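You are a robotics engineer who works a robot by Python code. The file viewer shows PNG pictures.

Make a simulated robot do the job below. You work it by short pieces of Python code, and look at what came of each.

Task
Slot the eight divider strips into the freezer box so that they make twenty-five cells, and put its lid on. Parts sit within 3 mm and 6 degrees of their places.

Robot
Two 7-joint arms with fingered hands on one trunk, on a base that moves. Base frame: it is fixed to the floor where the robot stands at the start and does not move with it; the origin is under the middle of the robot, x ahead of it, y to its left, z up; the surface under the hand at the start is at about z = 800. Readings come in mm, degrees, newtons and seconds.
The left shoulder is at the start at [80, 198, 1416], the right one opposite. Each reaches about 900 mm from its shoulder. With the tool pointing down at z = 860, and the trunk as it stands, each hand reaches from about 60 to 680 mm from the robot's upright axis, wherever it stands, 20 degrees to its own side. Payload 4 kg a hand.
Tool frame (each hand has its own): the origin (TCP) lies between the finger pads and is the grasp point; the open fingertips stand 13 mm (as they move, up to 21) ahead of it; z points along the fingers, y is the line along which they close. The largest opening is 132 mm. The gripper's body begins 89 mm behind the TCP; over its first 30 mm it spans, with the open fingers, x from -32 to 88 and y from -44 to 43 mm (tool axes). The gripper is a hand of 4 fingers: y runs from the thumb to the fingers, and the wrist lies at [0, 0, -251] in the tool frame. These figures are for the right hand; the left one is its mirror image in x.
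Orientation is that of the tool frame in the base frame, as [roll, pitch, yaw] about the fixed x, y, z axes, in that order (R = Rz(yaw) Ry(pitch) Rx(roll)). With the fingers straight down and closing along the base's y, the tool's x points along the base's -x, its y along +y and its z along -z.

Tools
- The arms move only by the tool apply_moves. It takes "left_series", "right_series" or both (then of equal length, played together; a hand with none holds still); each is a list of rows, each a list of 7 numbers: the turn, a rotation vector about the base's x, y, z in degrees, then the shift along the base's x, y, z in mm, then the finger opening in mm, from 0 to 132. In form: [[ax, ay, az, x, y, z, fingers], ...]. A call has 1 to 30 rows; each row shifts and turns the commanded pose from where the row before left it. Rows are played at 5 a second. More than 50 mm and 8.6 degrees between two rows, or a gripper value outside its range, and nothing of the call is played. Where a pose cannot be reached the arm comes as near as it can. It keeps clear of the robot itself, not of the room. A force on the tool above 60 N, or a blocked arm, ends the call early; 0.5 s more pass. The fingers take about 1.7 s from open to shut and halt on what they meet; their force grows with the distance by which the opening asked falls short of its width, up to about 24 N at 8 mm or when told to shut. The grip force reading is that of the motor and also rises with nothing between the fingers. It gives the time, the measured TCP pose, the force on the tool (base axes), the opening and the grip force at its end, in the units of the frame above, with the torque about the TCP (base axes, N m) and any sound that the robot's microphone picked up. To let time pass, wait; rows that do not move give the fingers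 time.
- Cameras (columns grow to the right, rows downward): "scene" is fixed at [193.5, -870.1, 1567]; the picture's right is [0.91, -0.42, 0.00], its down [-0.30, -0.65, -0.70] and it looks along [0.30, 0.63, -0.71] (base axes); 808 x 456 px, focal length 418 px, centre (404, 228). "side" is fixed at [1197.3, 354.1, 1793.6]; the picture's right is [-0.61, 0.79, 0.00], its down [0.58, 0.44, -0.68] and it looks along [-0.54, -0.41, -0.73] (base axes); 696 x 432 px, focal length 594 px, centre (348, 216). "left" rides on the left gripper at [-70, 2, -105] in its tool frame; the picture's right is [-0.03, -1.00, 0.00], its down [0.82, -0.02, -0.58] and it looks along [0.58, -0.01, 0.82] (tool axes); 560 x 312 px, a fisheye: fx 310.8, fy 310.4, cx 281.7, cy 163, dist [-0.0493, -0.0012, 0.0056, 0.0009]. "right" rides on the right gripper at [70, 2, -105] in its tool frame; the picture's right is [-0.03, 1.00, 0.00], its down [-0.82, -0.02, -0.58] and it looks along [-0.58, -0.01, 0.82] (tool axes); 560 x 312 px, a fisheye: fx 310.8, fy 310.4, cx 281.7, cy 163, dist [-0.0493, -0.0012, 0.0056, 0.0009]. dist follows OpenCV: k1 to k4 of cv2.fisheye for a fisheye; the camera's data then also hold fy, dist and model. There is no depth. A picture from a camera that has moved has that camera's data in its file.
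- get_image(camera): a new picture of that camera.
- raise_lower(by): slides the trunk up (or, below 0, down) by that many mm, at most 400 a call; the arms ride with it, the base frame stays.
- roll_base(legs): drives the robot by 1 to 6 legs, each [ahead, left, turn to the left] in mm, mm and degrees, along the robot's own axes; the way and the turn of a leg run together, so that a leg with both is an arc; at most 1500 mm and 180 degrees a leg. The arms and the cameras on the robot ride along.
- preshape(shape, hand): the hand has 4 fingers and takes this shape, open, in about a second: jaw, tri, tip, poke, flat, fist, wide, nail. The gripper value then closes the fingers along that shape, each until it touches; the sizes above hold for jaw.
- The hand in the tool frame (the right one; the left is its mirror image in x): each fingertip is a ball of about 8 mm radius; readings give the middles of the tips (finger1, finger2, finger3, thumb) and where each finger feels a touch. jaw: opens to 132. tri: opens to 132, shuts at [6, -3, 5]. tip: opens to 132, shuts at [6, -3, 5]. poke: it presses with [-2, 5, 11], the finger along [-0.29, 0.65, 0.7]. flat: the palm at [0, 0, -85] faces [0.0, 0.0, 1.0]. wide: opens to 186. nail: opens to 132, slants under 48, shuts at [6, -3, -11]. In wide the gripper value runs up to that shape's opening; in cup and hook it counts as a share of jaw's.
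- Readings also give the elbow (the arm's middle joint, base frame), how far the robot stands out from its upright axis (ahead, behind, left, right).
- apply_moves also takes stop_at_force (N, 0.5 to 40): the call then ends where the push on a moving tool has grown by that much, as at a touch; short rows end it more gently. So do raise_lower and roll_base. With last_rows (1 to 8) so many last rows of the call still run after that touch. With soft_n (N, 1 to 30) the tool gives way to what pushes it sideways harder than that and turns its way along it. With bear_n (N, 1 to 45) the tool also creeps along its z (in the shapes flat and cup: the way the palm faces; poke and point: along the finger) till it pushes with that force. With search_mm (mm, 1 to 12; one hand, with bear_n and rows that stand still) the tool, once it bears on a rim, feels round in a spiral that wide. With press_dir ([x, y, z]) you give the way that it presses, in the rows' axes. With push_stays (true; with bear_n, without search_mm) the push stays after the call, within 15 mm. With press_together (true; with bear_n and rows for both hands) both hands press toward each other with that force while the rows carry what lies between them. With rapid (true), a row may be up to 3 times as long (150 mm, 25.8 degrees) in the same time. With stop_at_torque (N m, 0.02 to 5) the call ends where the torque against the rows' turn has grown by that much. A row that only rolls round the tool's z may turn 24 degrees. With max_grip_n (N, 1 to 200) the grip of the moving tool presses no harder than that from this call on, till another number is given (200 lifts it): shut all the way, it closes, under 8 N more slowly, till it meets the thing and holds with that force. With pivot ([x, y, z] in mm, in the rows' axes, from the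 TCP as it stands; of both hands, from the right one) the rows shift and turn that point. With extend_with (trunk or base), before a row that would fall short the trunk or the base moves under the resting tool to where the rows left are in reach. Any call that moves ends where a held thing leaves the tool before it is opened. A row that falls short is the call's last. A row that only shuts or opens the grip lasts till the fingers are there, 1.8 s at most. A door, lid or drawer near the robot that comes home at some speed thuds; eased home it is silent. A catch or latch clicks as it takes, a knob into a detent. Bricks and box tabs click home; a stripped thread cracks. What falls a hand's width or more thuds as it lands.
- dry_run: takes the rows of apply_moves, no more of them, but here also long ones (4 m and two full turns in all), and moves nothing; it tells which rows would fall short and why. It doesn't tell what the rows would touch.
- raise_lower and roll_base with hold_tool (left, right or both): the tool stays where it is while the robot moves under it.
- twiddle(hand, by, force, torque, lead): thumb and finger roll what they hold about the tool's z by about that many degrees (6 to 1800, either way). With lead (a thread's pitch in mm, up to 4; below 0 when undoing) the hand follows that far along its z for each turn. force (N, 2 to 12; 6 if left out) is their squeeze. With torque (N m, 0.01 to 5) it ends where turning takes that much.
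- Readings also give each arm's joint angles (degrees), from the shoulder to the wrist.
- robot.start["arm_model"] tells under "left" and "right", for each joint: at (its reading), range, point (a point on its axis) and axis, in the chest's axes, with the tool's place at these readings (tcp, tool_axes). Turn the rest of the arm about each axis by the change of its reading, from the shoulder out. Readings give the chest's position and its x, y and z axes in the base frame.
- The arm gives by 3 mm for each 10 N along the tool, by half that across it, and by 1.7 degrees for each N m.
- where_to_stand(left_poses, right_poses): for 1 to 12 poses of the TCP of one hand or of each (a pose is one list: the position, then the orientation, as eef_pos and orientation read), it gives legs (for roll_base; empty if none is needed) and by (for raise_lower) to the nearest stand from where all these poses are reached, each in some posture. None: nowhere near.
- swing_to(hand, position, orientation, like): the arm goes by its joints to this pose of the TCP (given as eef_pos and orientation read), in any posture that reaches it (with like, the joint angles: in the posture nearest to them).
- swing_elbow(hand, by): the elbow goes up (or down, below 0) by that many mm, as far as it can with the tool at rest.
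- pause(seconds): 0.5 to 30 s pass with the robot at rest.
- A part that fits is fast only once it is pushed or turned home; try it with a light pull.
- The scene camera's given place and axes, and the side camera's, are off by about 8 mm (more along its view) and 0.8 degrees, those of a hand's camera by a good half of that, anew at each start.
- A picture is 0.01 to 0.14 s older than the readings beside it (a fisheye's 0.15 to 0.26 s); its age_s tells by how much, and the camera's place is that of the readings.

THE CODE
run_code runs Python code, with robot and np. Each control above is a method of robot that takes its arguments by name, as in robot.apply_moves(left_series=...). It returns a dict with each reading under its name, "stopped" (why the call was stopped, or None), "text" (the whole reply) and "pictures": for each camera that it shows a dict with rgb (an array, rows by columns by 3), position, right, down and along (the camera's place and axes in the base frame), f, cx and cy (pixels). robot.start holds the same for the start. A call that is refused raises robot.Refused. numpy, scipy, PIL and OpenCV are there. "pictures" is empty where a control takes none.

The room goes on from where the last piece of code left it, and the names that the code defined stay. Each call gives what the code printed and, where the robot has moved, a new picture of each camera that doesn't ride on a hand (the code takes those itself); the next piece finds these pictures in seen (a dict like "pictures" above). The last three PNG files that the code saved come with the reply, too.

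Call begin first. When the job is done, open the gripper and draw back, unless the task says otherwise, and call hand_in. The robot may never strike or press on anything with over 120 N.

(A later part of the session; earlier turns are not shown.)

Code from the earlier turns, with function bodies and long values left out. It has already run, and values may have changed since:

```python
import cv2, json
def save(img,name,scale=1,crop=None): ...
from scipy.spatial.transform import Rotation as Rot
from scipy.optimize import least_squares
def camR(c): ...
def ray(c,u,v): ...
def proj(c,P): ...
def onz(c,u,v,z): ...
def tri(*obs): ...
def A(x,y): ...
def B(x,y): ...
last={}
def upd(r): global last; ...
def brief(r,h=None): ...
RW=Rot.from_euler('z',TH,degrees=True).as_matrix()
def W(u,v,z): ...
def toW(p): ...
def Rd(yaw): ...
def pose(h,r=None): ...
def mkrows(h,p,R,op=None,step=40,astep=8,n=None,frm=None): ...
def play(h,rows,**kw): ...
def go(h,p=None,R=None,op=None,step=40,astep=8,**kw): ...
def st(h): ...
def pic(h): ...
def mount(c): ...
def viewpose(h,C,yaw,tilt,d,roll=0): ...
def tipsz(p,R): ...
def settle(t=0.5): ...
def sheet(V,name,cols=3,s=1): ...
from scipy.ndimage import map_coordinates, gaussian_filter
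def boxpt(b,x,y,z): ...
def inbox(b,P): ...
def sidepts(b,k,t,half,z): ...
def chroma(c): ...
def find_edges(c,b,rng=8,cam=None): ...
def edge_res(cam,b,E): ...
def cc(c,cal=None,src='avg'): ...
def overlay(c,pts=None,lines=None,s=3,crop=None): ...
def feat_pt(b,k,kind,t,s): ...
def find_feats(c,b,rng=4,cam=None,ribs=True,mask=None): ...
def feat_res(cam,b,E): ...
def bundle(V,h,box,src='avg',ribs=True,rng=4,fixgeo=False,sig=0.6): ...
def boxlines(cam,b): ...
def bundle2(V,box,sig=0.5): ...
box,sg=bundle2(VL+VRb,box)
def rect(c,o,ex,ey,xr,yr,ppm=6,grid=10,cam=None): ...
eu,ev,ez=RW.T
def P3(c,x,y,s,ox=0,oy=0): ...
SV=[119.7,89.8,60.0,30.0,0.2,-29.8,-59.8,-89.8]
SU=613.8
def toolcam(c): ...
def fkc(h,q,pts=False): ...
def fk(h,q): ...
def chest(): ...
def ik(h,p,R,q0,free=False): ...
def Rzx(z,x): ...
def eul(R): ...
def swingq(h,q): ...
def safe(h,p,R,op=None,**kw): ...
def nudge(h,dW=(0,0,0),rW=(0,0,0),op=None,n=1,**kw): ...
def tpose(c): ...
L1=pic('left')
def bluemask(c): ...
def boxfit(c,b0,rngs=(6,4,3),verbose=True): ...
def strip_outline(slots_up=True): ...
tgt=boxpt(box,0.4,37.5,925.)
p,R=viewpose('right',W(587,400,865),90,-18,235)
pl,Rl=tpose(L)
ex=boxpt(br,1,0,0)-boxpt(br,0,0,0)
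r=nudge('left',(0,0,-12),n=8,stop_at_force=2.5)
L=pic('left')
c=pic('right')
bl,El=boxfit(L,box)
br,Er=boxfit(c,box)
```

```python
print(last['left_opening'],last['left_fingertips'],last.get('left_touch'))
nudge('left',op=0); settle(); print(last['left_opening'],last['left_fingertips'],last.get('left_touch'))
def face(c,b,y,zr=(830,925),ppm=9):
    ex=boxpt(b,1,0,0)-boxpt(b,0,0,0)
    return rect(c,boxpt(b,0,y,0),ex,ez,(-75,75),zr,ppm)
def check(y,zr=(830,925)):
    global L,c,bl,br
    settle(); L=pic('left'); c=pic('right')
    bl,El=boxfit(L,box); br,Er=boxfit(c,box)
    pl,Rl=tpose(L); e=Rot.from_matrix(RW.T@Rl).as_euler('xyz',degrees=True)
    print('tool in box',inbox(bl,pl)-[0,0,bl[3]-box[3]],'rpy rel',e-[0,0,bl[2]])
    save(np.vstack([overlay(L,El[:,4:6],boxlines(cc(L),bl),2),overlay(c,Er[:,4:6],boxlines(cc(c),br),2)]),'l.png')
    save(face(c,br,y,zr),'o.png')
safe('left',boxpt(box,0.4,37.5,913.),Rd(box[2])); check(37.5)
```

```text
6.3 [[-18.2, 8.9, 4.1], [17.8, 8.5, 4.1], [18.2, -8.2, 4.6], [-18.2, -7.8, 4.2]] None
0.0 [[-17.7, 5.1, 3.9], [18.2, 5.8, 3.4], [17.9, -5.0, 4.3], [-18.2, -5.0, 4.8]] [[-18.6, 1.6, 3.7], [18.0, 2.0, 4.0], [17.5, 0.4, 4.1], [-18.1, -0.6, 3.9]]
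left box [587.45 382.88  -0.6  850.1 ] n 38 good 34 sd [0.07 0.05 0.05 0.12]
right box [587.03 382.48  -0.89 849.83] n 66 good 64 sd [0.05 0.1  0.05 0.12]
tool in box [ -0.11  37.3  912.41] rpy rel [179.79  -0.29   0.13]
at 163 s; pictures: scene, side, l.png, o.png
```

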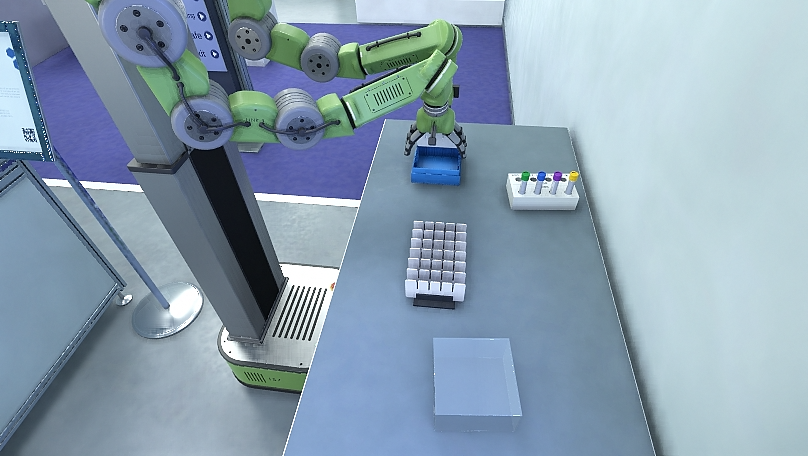

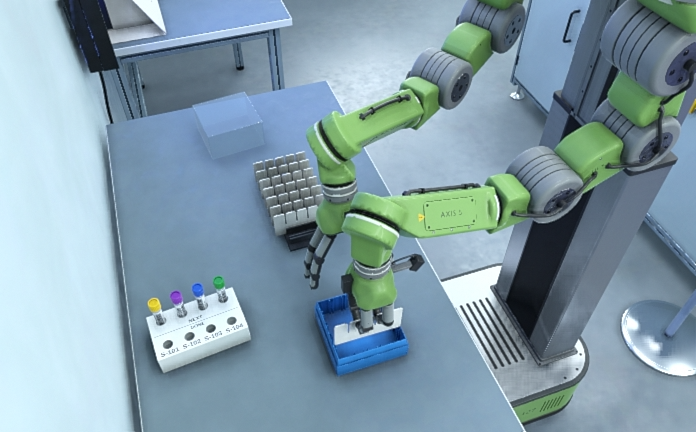

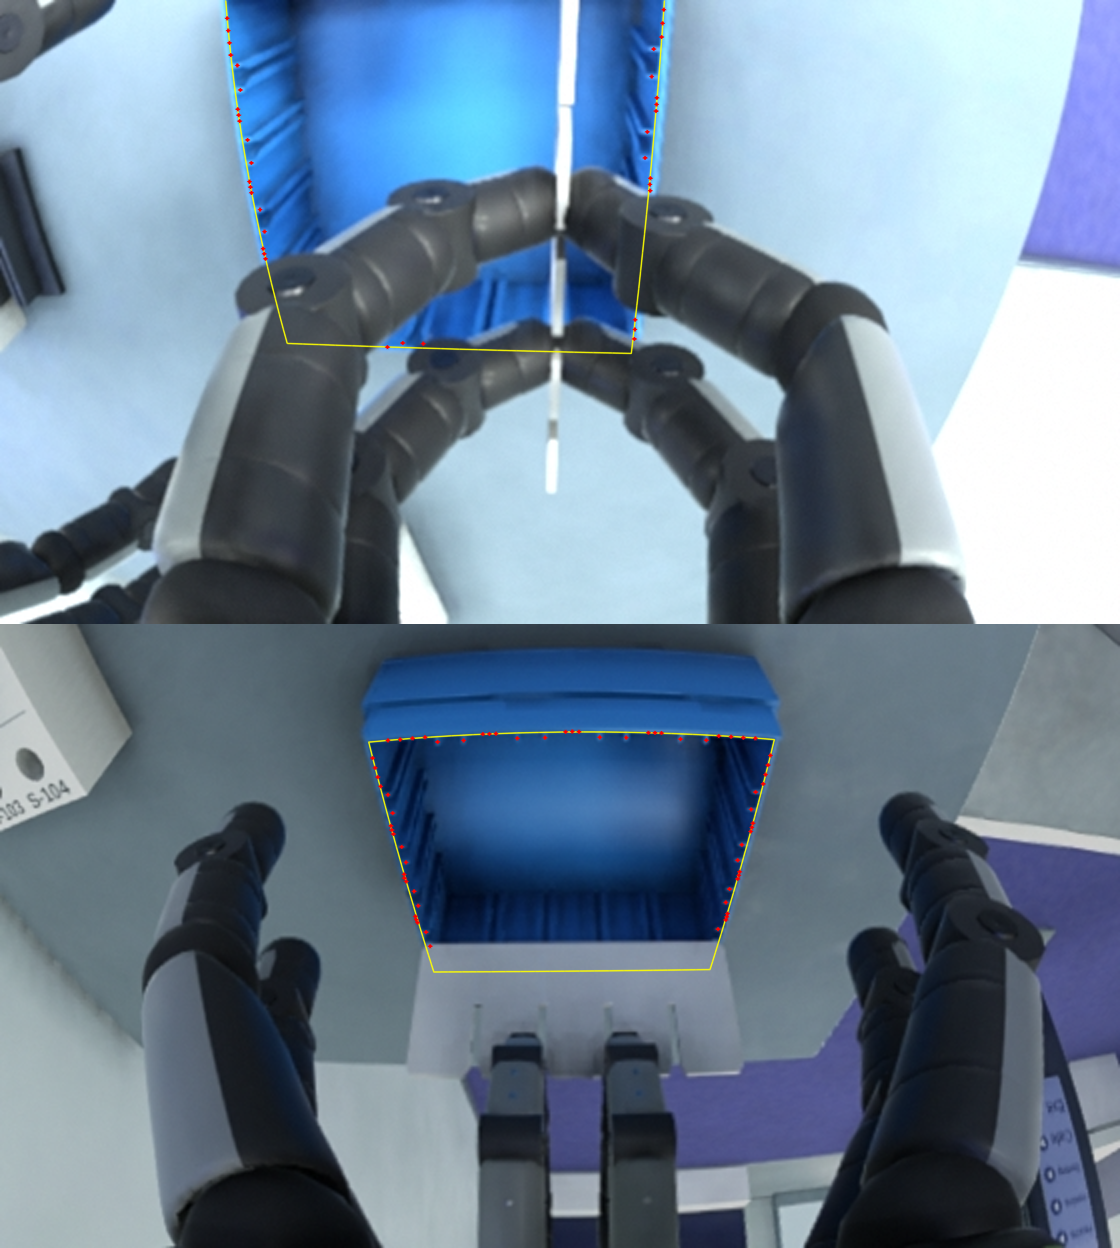

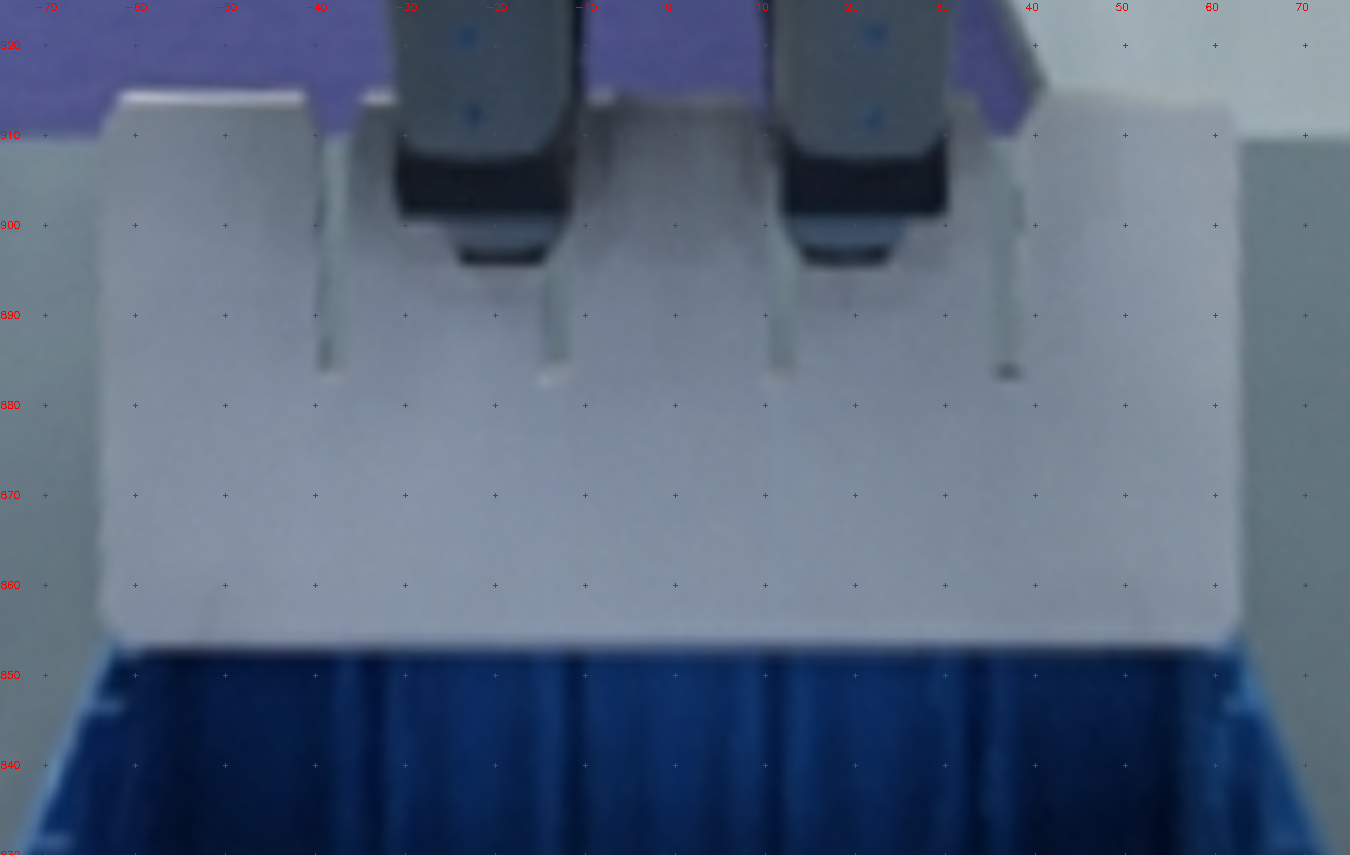

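```python
def lean(L,ztop=-2,zbot=58):
    tc=toolcam(L); sg=1 if L['hand']=='left' else -1
    return np.vstack([rect(L,[0,0,z],[sg,0,0],[0,-1,0],(-65,75),(-8,8),10,cam=tc,grid=5) for z in(ztop,zbot)])
save(np.vstack([lean(L1),lean(L)]),'o.png')
box[:3]=(bl[:3]+br[:3])/2
```

```text
at 163 s; pictures: o.png
```

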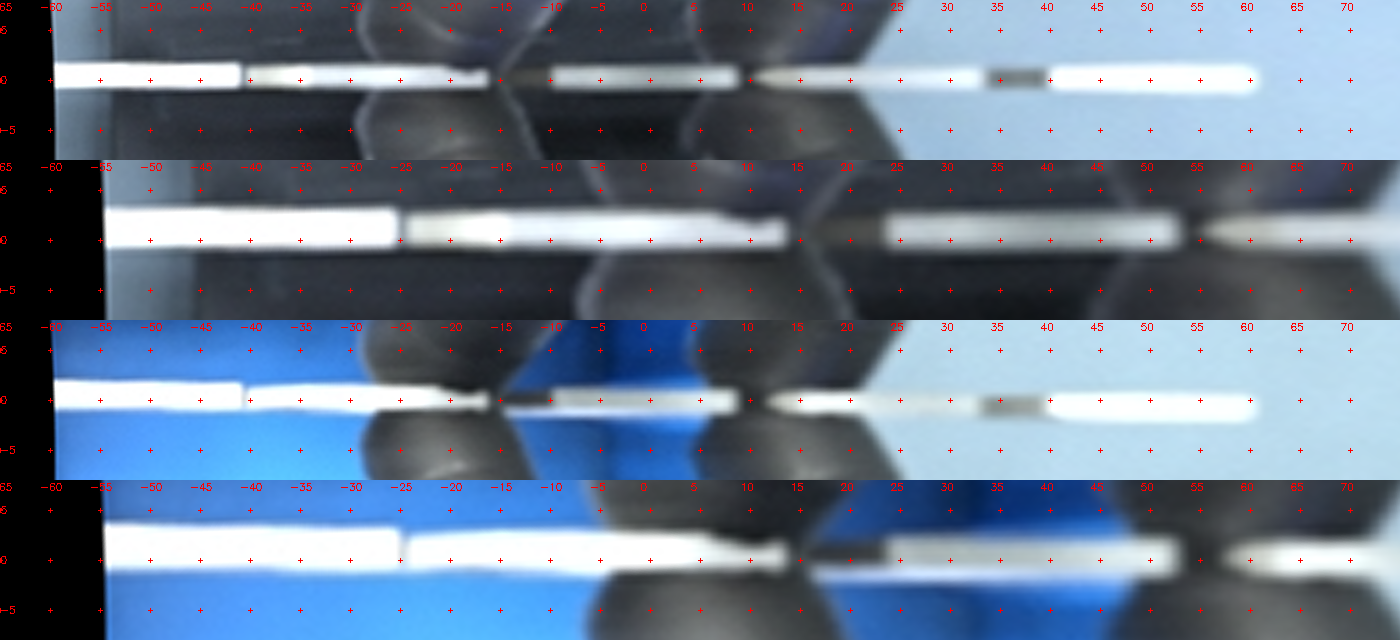

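```python
nudge('left',(0.3,0.6,-2),(0,0,0.5))
r=nudge('left',(0,0,-42),n=12,stop_at_force=3); st('left')
if not r['stopped']:
    r=nudge('left',(0,0,-12),n=8,stop_at_force=2.5); settle(); st('left')
nudge('left',op=14); settle(); st('left'); print(last['left_fingertips'])
La=pic('left')
nudge('left',(0,0,25),n=3); settle()
L=pic('left'); c=pic('right')
br,Er=boxfit(c,box)
save(np.vstack([La['rgb'],L['rgb'],c['rgb']]),'l.png',2)
save(face(c,br,37.5,(795,880)),'o.png')
```

```text
left W [589.6  421.05 868.3 ] [179.8  -0.2  -0.5] F [-1.05  0.51  0.3 ] T [-0.01, 0.05, -0.01] op 0.0 gf 23.9 q [4.6, -8.3, 59.9, 48.4, 43.3, -123.9, -51.5]
STOPPED stopped in row 7 (left hand): the force on the tool changed by as much as was asked; the commanded pose now lies on the row's line, as far along as the tool got
left W [590.4  420.73 860.7 ] [179.8   0.   -0.2] F [-0.14  0.03  0.8 ] T [0.01, 0.01, 0.0] op 0.0 gf 23.9 q [4.5, -7.8, 58.7, 48.1, 42.5, -122.4, -51.9]
left W [590.46 420.65 860.6 ] [179.8   0.   -0.1] F [-0.78 -0.27 -0.6 ] T [0.02, 0.0, 0.02] op 15.3 gf 0.0 q [4.5, -7.9, 58.6, 48.2, 42.5, -122.3, -51.9]
[[-18.4, 15.5, 5.3], [18.3, 14.1, 5.4], [18.2, -15.5, 4.9], [-17.9, -14.7, 4.7]]
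right box [587.73 382.7   -1.22 849.87] n 77 good 75 sd [0.05 0.1  0.05 0.11]
at 172 s; pictures: scene, side, l.png, o.png
```

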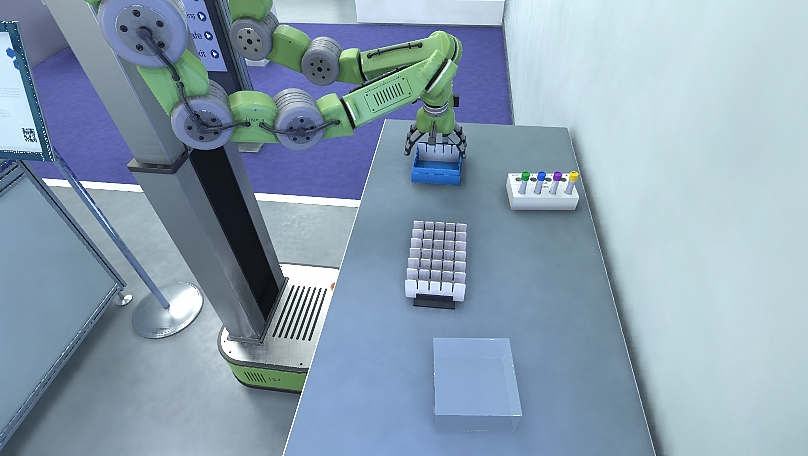

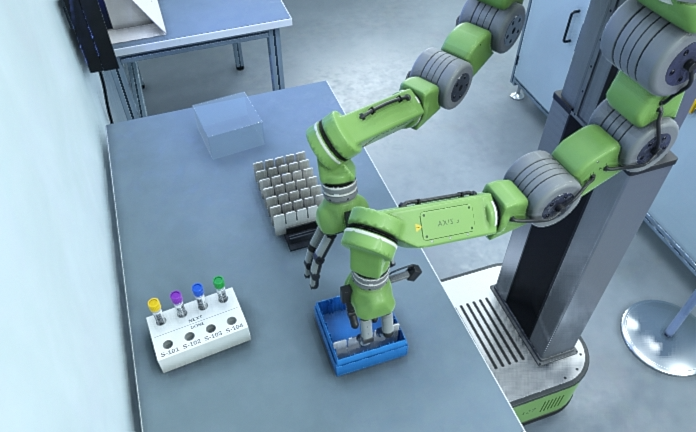

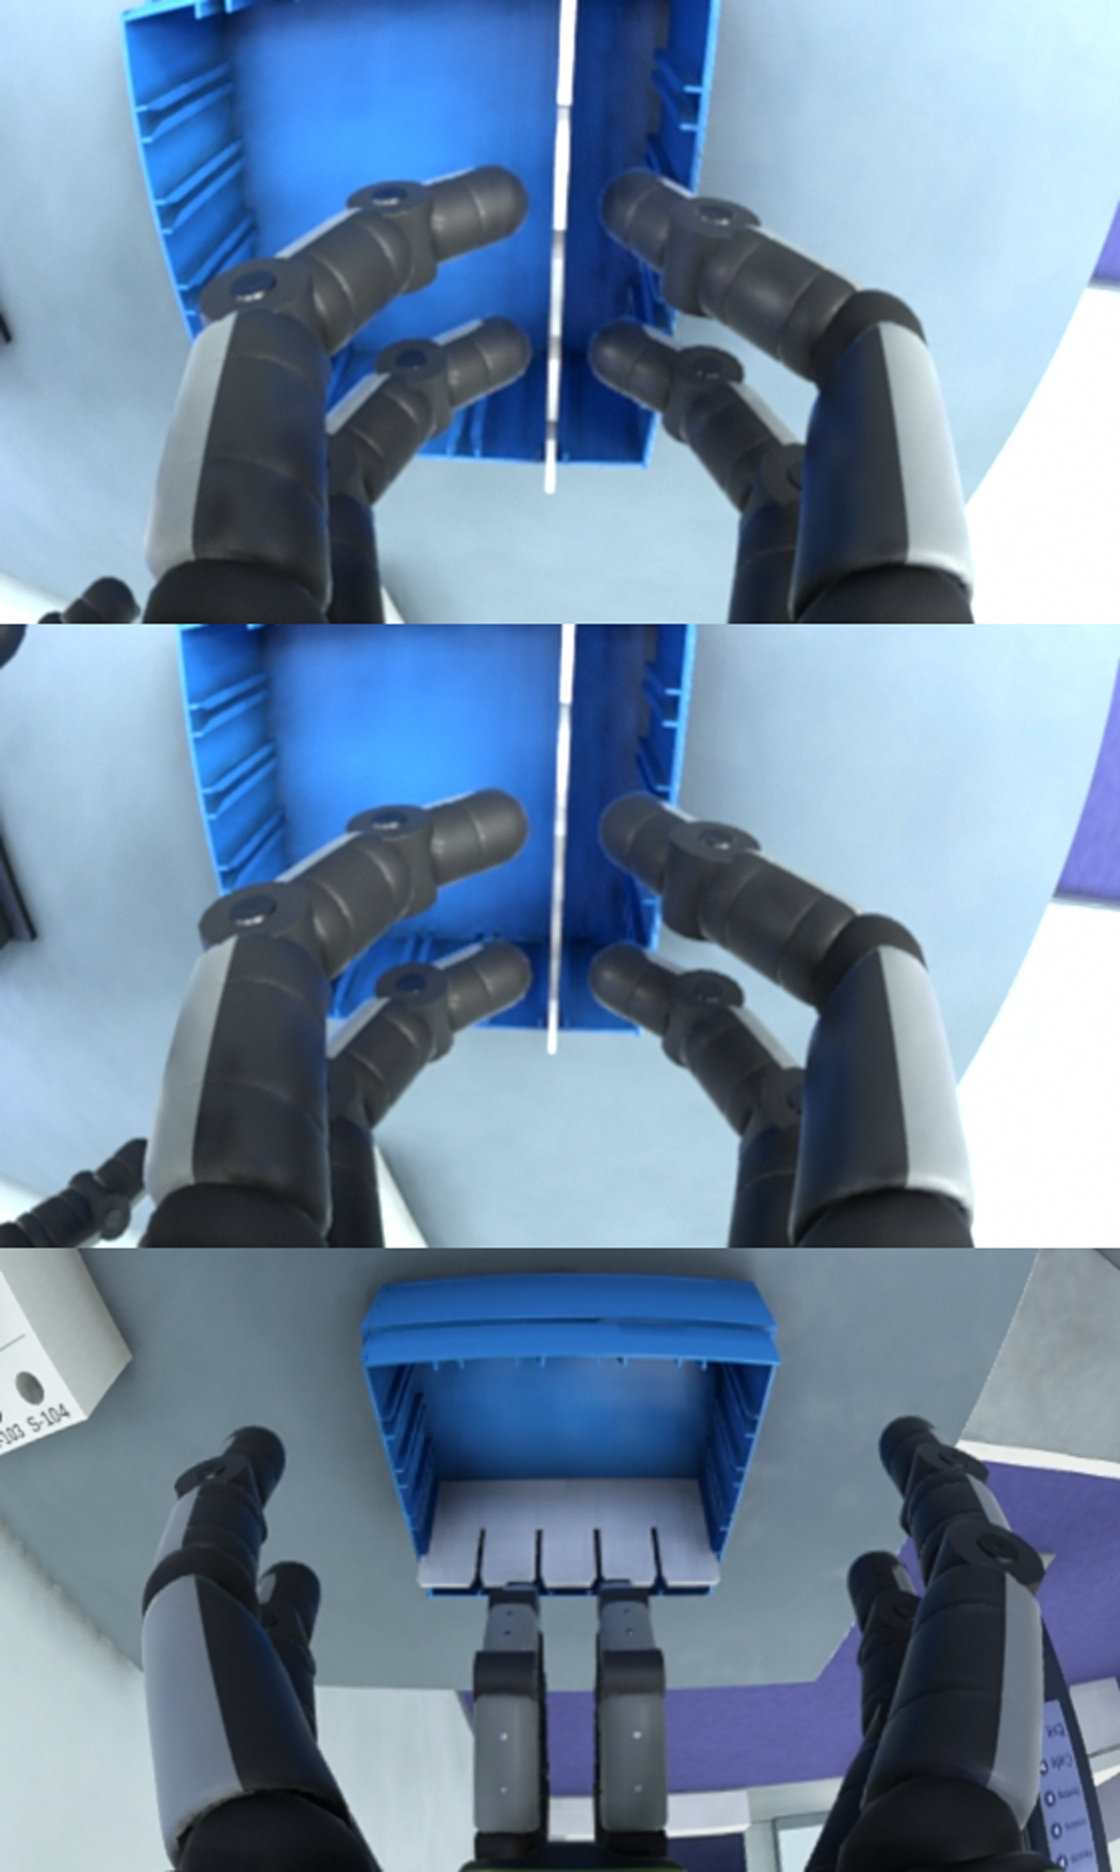

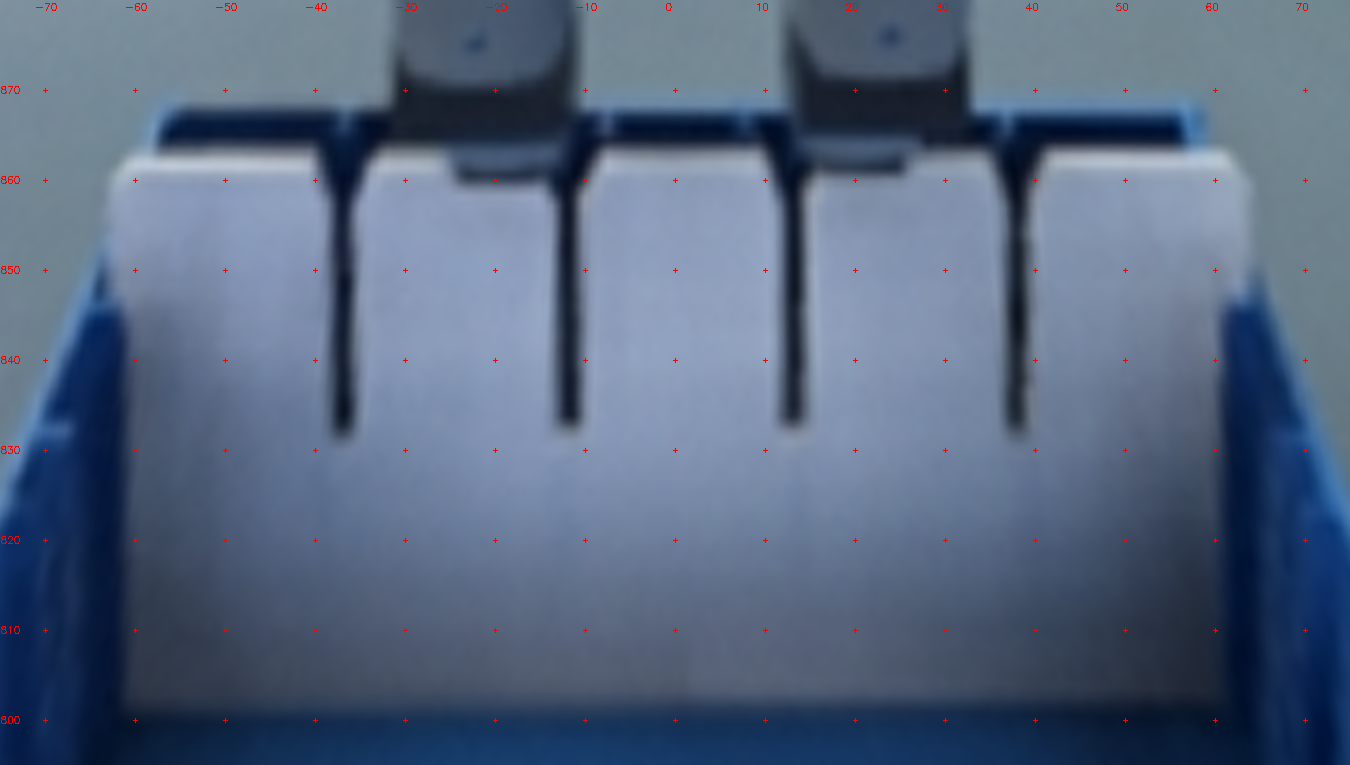

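```python
box[:3]=br[:3]+[0.3,0,0.15]
safe('left',W(587,430,950),Rd(0))
safe('right',W(560,150,990),Rd(260)); safe('right',W(540,-150,990),Rd(200))
def overrack(h,i):
    yaw=0.2 if h=='left' else 180.2
    safe(h,W(SU,SV[i],940),Rd(yaw),op=20)
    safe(h,W(SU,SV[i],888),Rd(yaw),op=7); settle(); st(h); print(last[h+'_fingertips'])
    c=pic(h); tc=toolcam(c); p,R=tpose(c); print(toW(p)); sg=1 if h=='left' else -1
    save(rect(c,[0,0,p[2]-865],[sg,0,0],[0,-sg,0],(-70,70),(-35,20),10,cam=tc,grid=5),'o.png')
    return c
c=overrack('left',1)
```

```text
left W [613.41  92.63 886.2 ] [179.8   0.1  -0.1] F [-0.03 -0.14  0.1 ] T [0.0, 0.02, -0.01] op 7.4 gf 0.1 q [-32.3, 24.6, 45.6, 22.8, 37.5, -113.5, -20.1]
[[-18.0, 11.6, 4.6], [18.1, 11.8, 5.2], [18.7, -10.0, 5.2], [-17.9, -11.5, 5.0]]
[613.73  92.95 886.11]
at 182 s; pictures: scene, side, o.png
```

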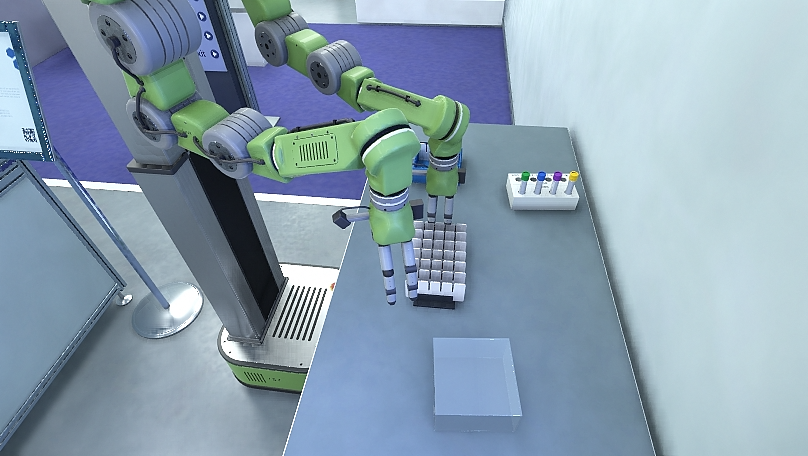

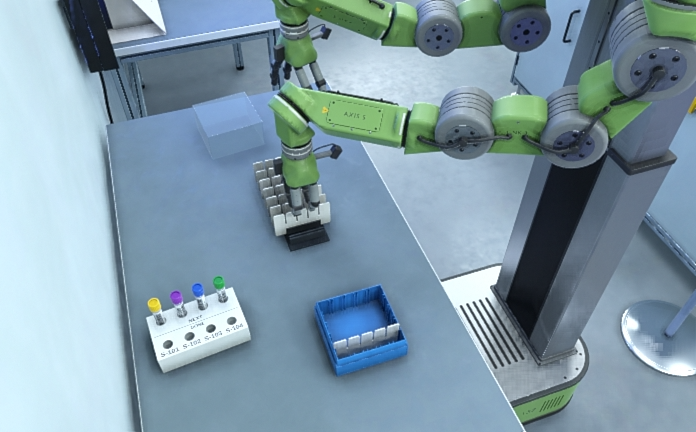

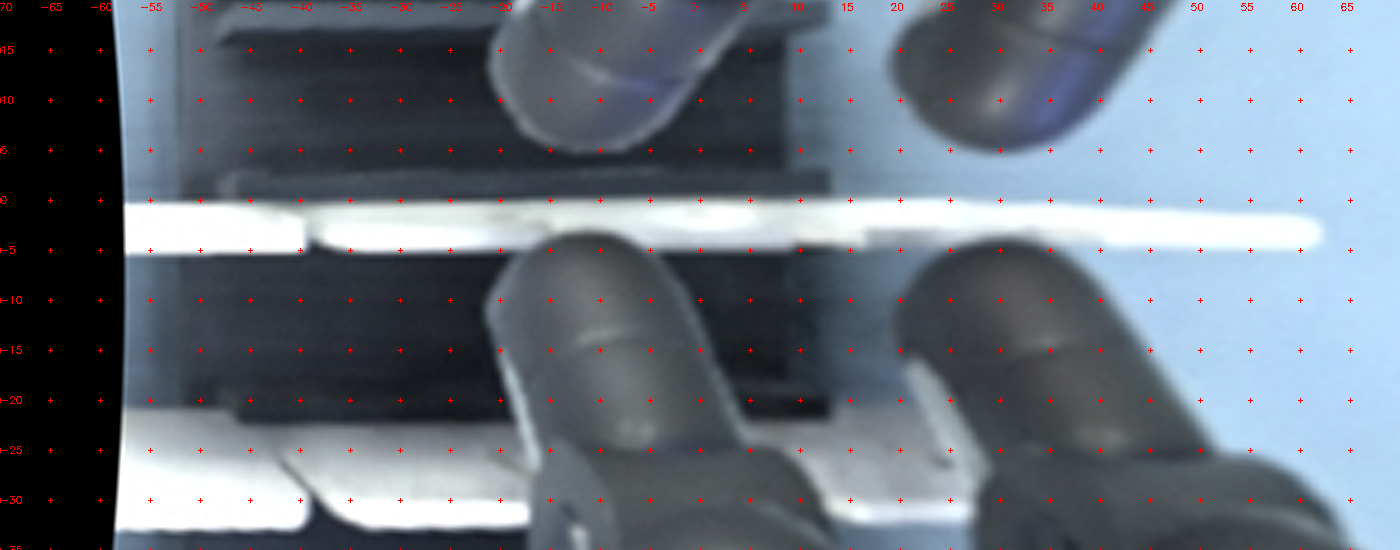

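```python
moved={'v':False}
_safe=safe
def safe(h,p,R,op=None,**kw):
    settle(); return _safe(h,p,R,op,**kw)
nudge('left',(0,-3.7,-4),(0,0,0.3)); settle(); st('left')
def view_top(h,zt=865):
    c=pic(h); tc=toolcam(c); p,R=tpose(c); sg=1 if h=='left' else -1
    return rect(c,[0,0,p[2]-zt],[sg,0,0],[0,-sg,0],(-65,70),(-35,15),7,cam=tc,grid=5)
a=view_top('left')
dz=865.3-tpose(pic('left'))[0][2]
r=nudge('left',(0,0,dz),n=4,stop_at_force=3); settle(); st('left')
b=view_top('left')
save(np.vstack([a,b]),'o.png')
```

```text
left W [612.83  88.56 883.7 ] [179.3   0.2   0.5] F [-0.25 -0.16  0.2 ] T [-0.03, 0.02, 0.0] op 7.4 gf 0.1 q [-32.4, 25.1, 44.7, 22.7, 37.4, -112.4, -20.0]
left W [612.53  90.51 865.1 ] [179.3   0.2   0.5] F [0.47 0.19 0.5 ] T [-0.01, -0.02, -0.01] op 7.4 gf 0.0 q [-32.4, 25.5, 41.8, 22.9, 35.7, -109.2, -21.7]
at 185 s; pictures: scene, side, o.png
```

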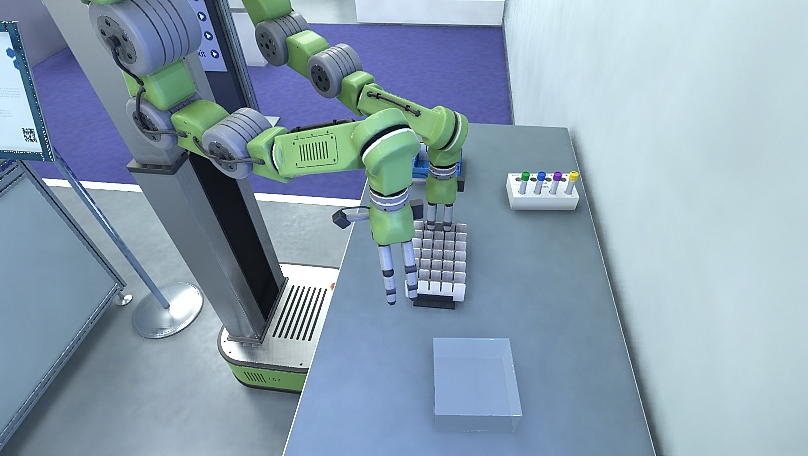

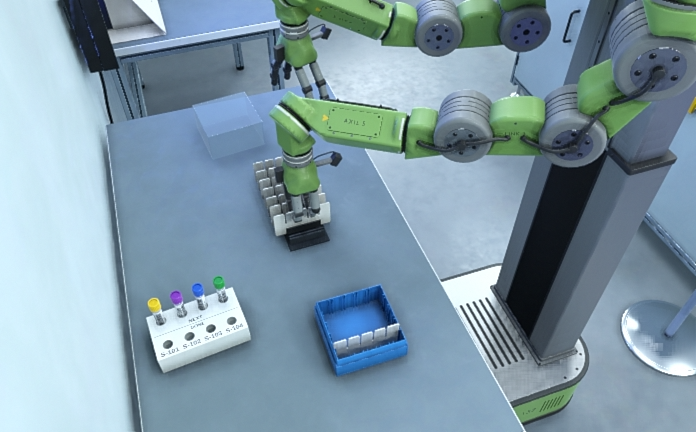

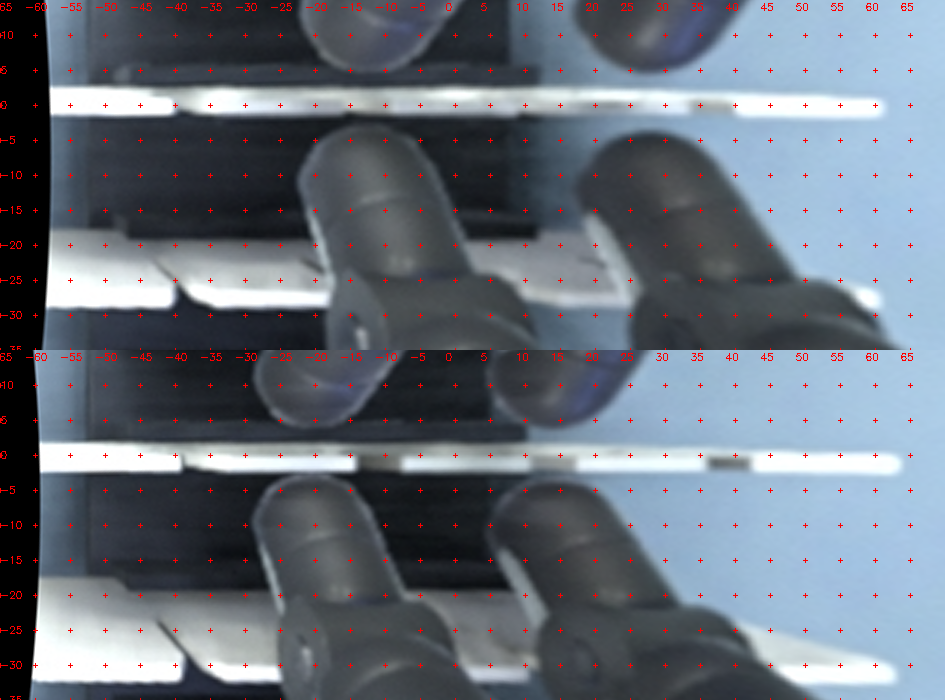

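```python
def griplift(h):
    nudge(h,op=0); settle(); print(last.get(h+'_touch'),last[h+'_finger_force'])
    nudge(h,(0,0,24),n=4); nudge(h,(0,0,60),n=3); settle(); st(h)
def check1(ztop=-1,zbot=59):
    global L,bl
    settle(); L=pic('left'); bl,El=boxfit(L,box)
    pl,Rl=tpose(L); e=Rot.from_matrix(RW.T@Rl).as_euler('xyz',degrees=True)
    print('tool in box',inbox(bl,pl)-[0,0,bl[3]-box[3]],'rpy rel',e-[0,0,bl[2]],' point 59 below',inbox(bl,pl+Rl@[0,0,59])[:2])
    a=overlay(L,El[:,4:6],boxlines(cc(L),bl),2); b=lean(L,ztop,zbot)
    a=np.pad(a,((0,0),(0,b.shape[1]-a.shape[1]),(0,0)))
    save(np.vstack([a,b]),'l.png')
griplift('left')
safe('left',boxpt(box,0,12.5,950.),Rd(box[2]))
safe('left',boxpt(box,0,12.5,914.),Rd(box[2])); check1()
```

```text
[[-17.9, 1.8, 3.9], [17.8, 1.5, 4.1], [18.2, -1.4, 4.6], [-18.6, -1.4, 3.5]] 23.6
left W [613.92  89.27 947.9 ] [179.4   0.2   0.5] F [-0.4  -0.86  0.7 ] T [-0.03, -0.01, 0.01] op 0.0 gf 23.7 q [-32.4, 23.8, 55.6, 20.0, 43.1, -122.8, -14.2]
left box [588.46 383.8   -0.97 848.94] n 35 good 35 sd [0.07 0.05 0.05 0.11]
tool in box [ -0.91  11.01 912.31] rpy rel [-179.91   -0.1    -0.18]  point 59 below [-0.8 11.1]
at 193 s; pictures: scene, side, l.png
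```

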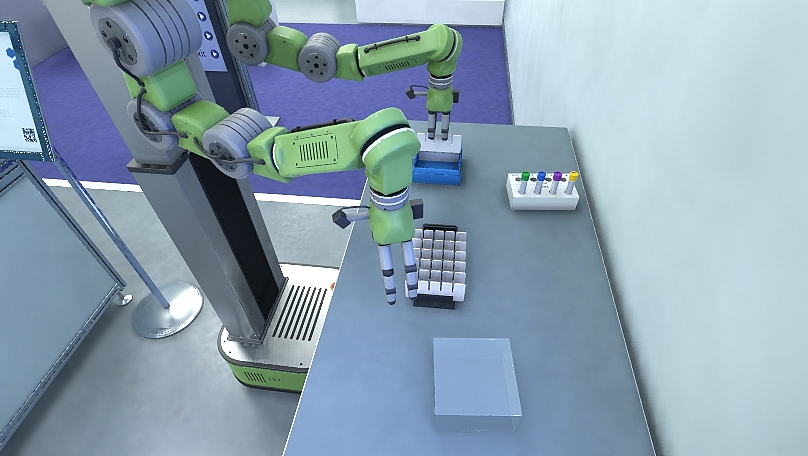

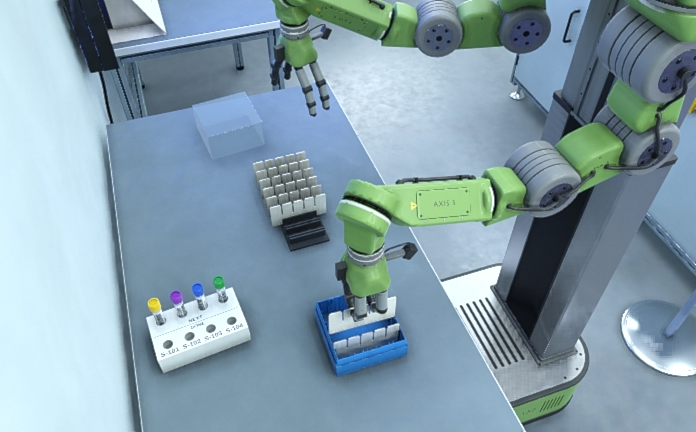

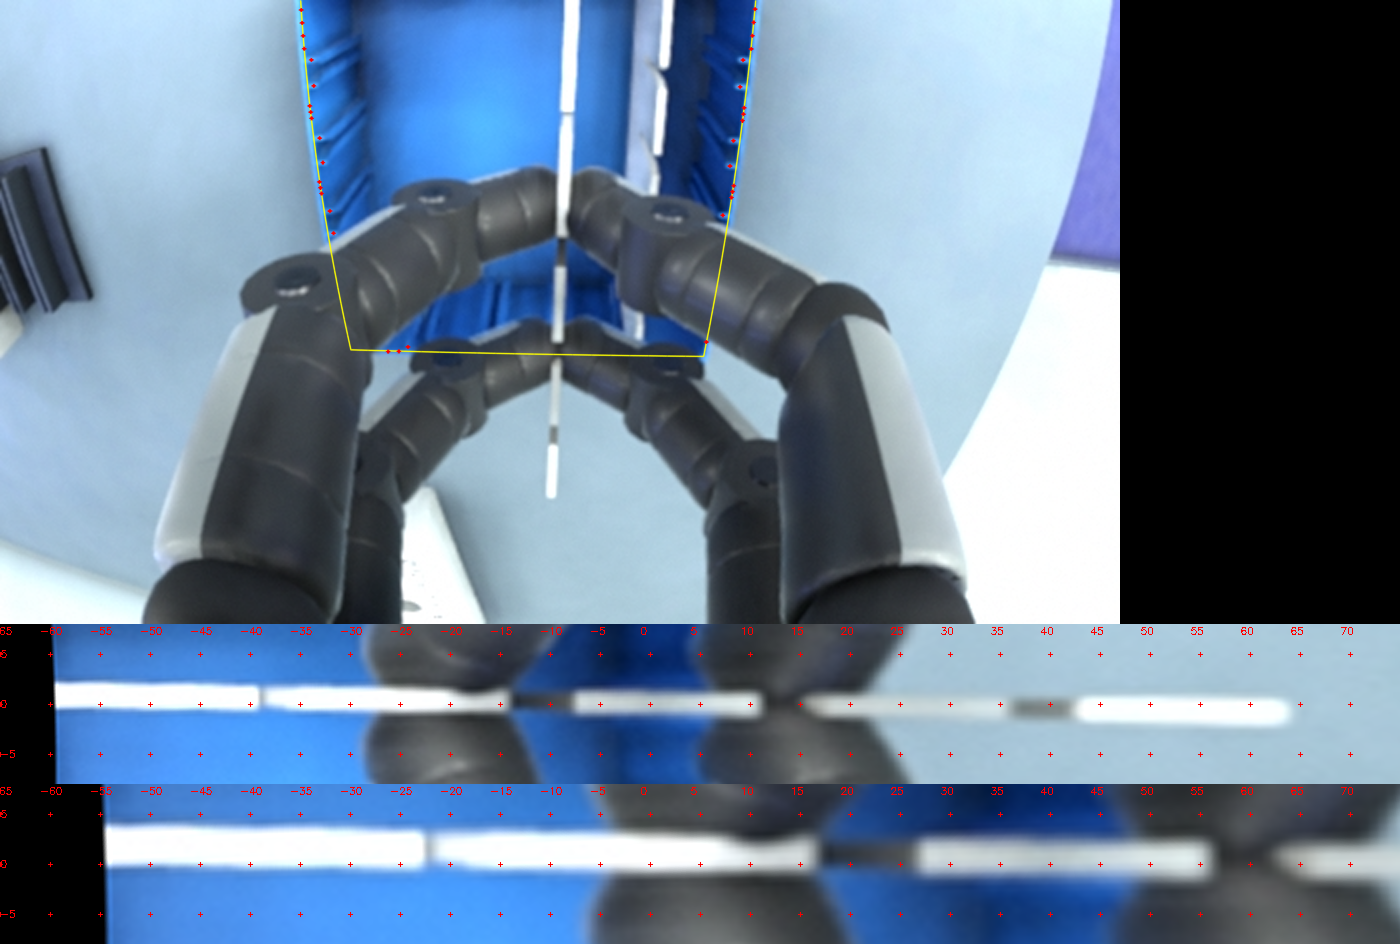

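```python
def meas(inh):
    # inh: strip's bottom-centre in the tool as (x, y toward the picture's right, yaw)
    global L,bl
    settle(); L=pic('left'); bl,El=boxfit(L,box,verbose=False)
    pl,Rl=tpose(L); P=pl+Rl@[inh[0],-inh[1],inh[3]]
    q=inbox(bl,P)-[0,0,bl[3]]; xw=RW.T@Rl[:,0]; yaw=np.degrees(np.arctan2(xw[1],xw[0]))-bl[2]+inh[2]
    print('strip bottom in box',q,'yaw %.2f'%yaw,'box',bl[:4],len(El))
    return q,yaw
def align(inh,tx,ty,tyaw,hz=(4,2,1.2)):
    for z in hz:
        q,yaw=meas(inh)
        e=np.array([tx-q[0],ty-q[1],z-q[2]]); dy=(tyaw-yaw+180)%360-180
        if abs(e[0])<.5 and abs(e[1])<.5 and abs(dy)<.35 and q[2]<4.5: return True
        nudge('left',(e[0],e[1],e[2]),(0,0,dy))
    q,yaw=meas(inh); return abs(tx-q[0])<1 and abs(ty-q[1])<1 and abs((tyaw-yaw+180)%360-180)<.7
inh=(1.75,0.4,-0.76,59)
ok=align(inh,0,12.5,0); print(ok)
if ok:
    r=nudge('left',(0,0,-12),n=6,stop_at_force=3); q,yaw=meas(inh); st('left')
    if not r['stopped']:
        r=nudge('left',(0,0,-38.5-q[2]),n=9,stop_at_force=3); q,yaw=meas(inh); st('left')
save(L['rgb'],'l.png',2)
```

```text
strip bottom in box [ 1.18 11.58  3.95] yaw -0.92 box [588.06 383.72  -0.98 849.06] 35
strip bottom in box [-0.76 12.89  3.22] yaw -0.12 box [588.71 383.59  -0.93 849.79] 35
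strip bottom in box [-0.02 12.5   2.33] yaw -0.08 box [588.79 382.89  -0.98 849.16] 35
True
strip bottom in box [-0.02 12.22 -9.28] yaw 0.01 box [588.49 383.7   -1.08 849.57] 36
left W [586.9  394.73 900.2 ] [-179.9    0.1   -0.3] F [ 0.05 -0.08  0.7 ] T [0.0, 0.0, 0.01] op 0.0 gf 24.0 q [1.2, -12.5, 73.4, 42.0, 46.3, -129.0, -44.8]
strip bottom in box [ -0.42  11.49 -37.59] yaw 0.05 box [588.2  384.79  -1.05 849.18] 39
left W [586.14 395.9  870.4 ] [-179.9    0.1   -0.3] F [ 0.   0.  -0.2] T [-0.03, 0.01, 0.0] op 0.0 gf 24.4 q [1.2, -11.8, 68.8, 42.8, 43.0, -123.8, -48.0]
at 201 s; pictures: scene, side, l.png
```

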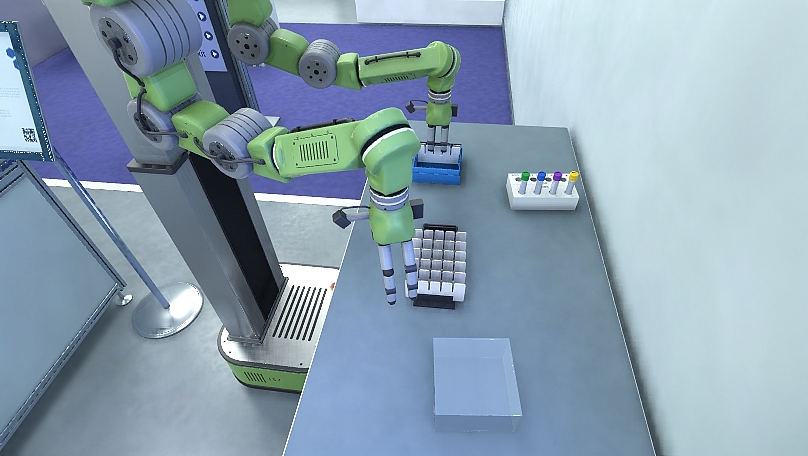

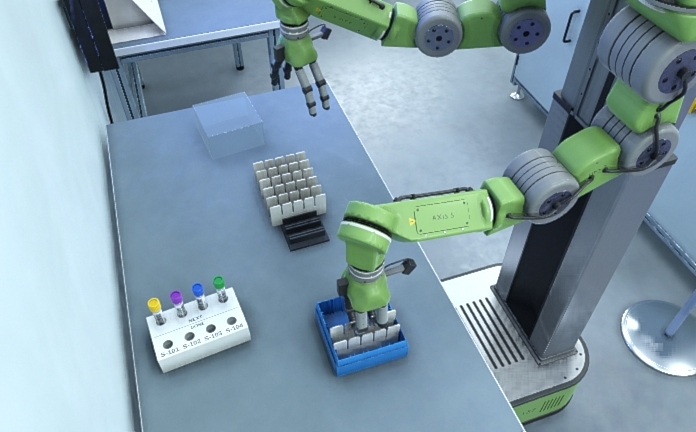

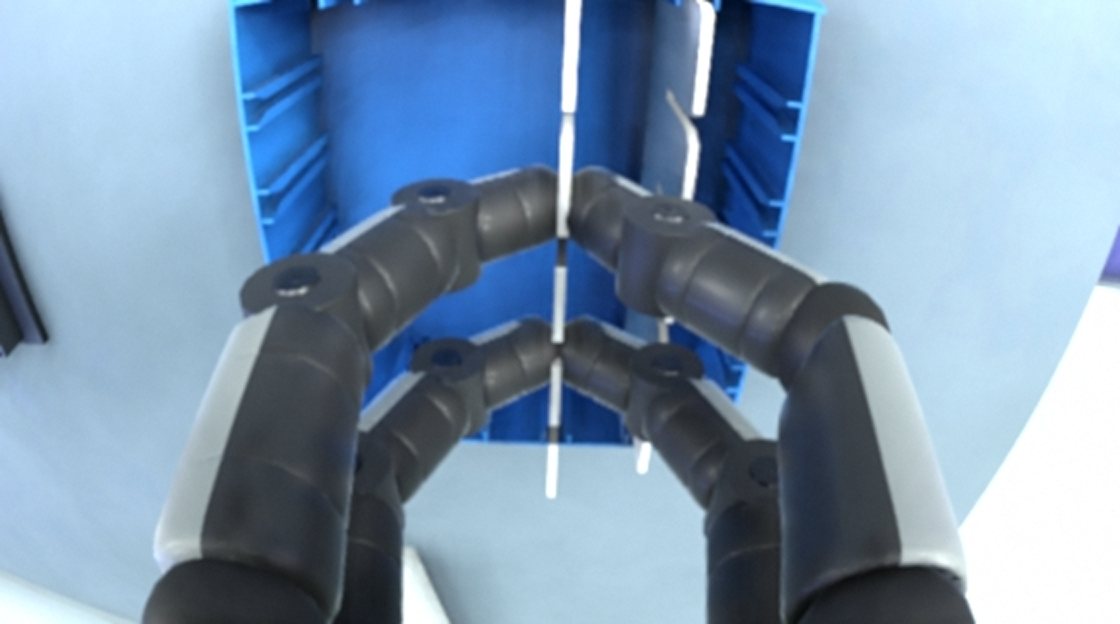

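```python
def release(op=13):
    nudge('left',op=op); settle(); print(last['left_fingertips'])
    nudge('left',(0,0,15),n=2); settle()
    return pic('left')
La=release()
bl,El=boxfit(La,box); box[:3]=(box[:3]+bl[:3])/2
def topview(c,b,z,ppm=5,r=75):
    ex=boxpt(b,1,0,0)-boxpt(b,0,0,0); ey=boxpt(b,0,1,0)-boxpt(b,0,0,0)
    return rect(c,boxpt(b,0,0,z),ex,ey,(-r,r),(-r,r),ppm,grid=12.5)
p,R=viewpose('left',boxpt(box,0,0,850),0,10,215); safe('left',p,R); settle(); Lb=pic('left'); bl,El=boxfit(Lb,box); box[:3]=bl[:3]
save(np.hstack([cv2.resize(La['rgb'],(1120,624))[:,200:950],cv2.resize(topview(Lb,bl,bl[3]+13),(624,624))]),'l.png')
def overrack(h,i):
    yaw=0.2 if h=='left' else 180.2
    safe(h,W(SU,SV[i],945),Rd(yaw),op=20)
    safe(h,W(SU,SV[i]-0.7,886),Rd(yaw),op=7); settle(); st(h)
    save(view_top(h),'o.png')
overrack('left',2)
```

```text
[[-18.1, 13.8, 4.1], [17.4, 15.2, 4.6], [18.7, -14.4, 5.4], [-18.7, -13.8, 4.7]]
left box [588.19 385.17  -1.11 849.97] n 35 good 33 sd [0.07 0.05 0.05 0.09]
left box [587.74 384.47  -1.14 849.66] n 54 good 53 sd [0.06 0.07 0.05 0.14]
left W [615.34  59.55 883.5 ] [179.7  -0.1   0.6] F [ 0.   0.  -0.1] T [0.03, 0.01, 0.01] op 6.8 gf 0.2 q [-34.9, 31.6, 42.4, 15.1, 34.4, -107.5, -19.8]
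at 211 s; pictures: scene, side, l.png, o.png
```

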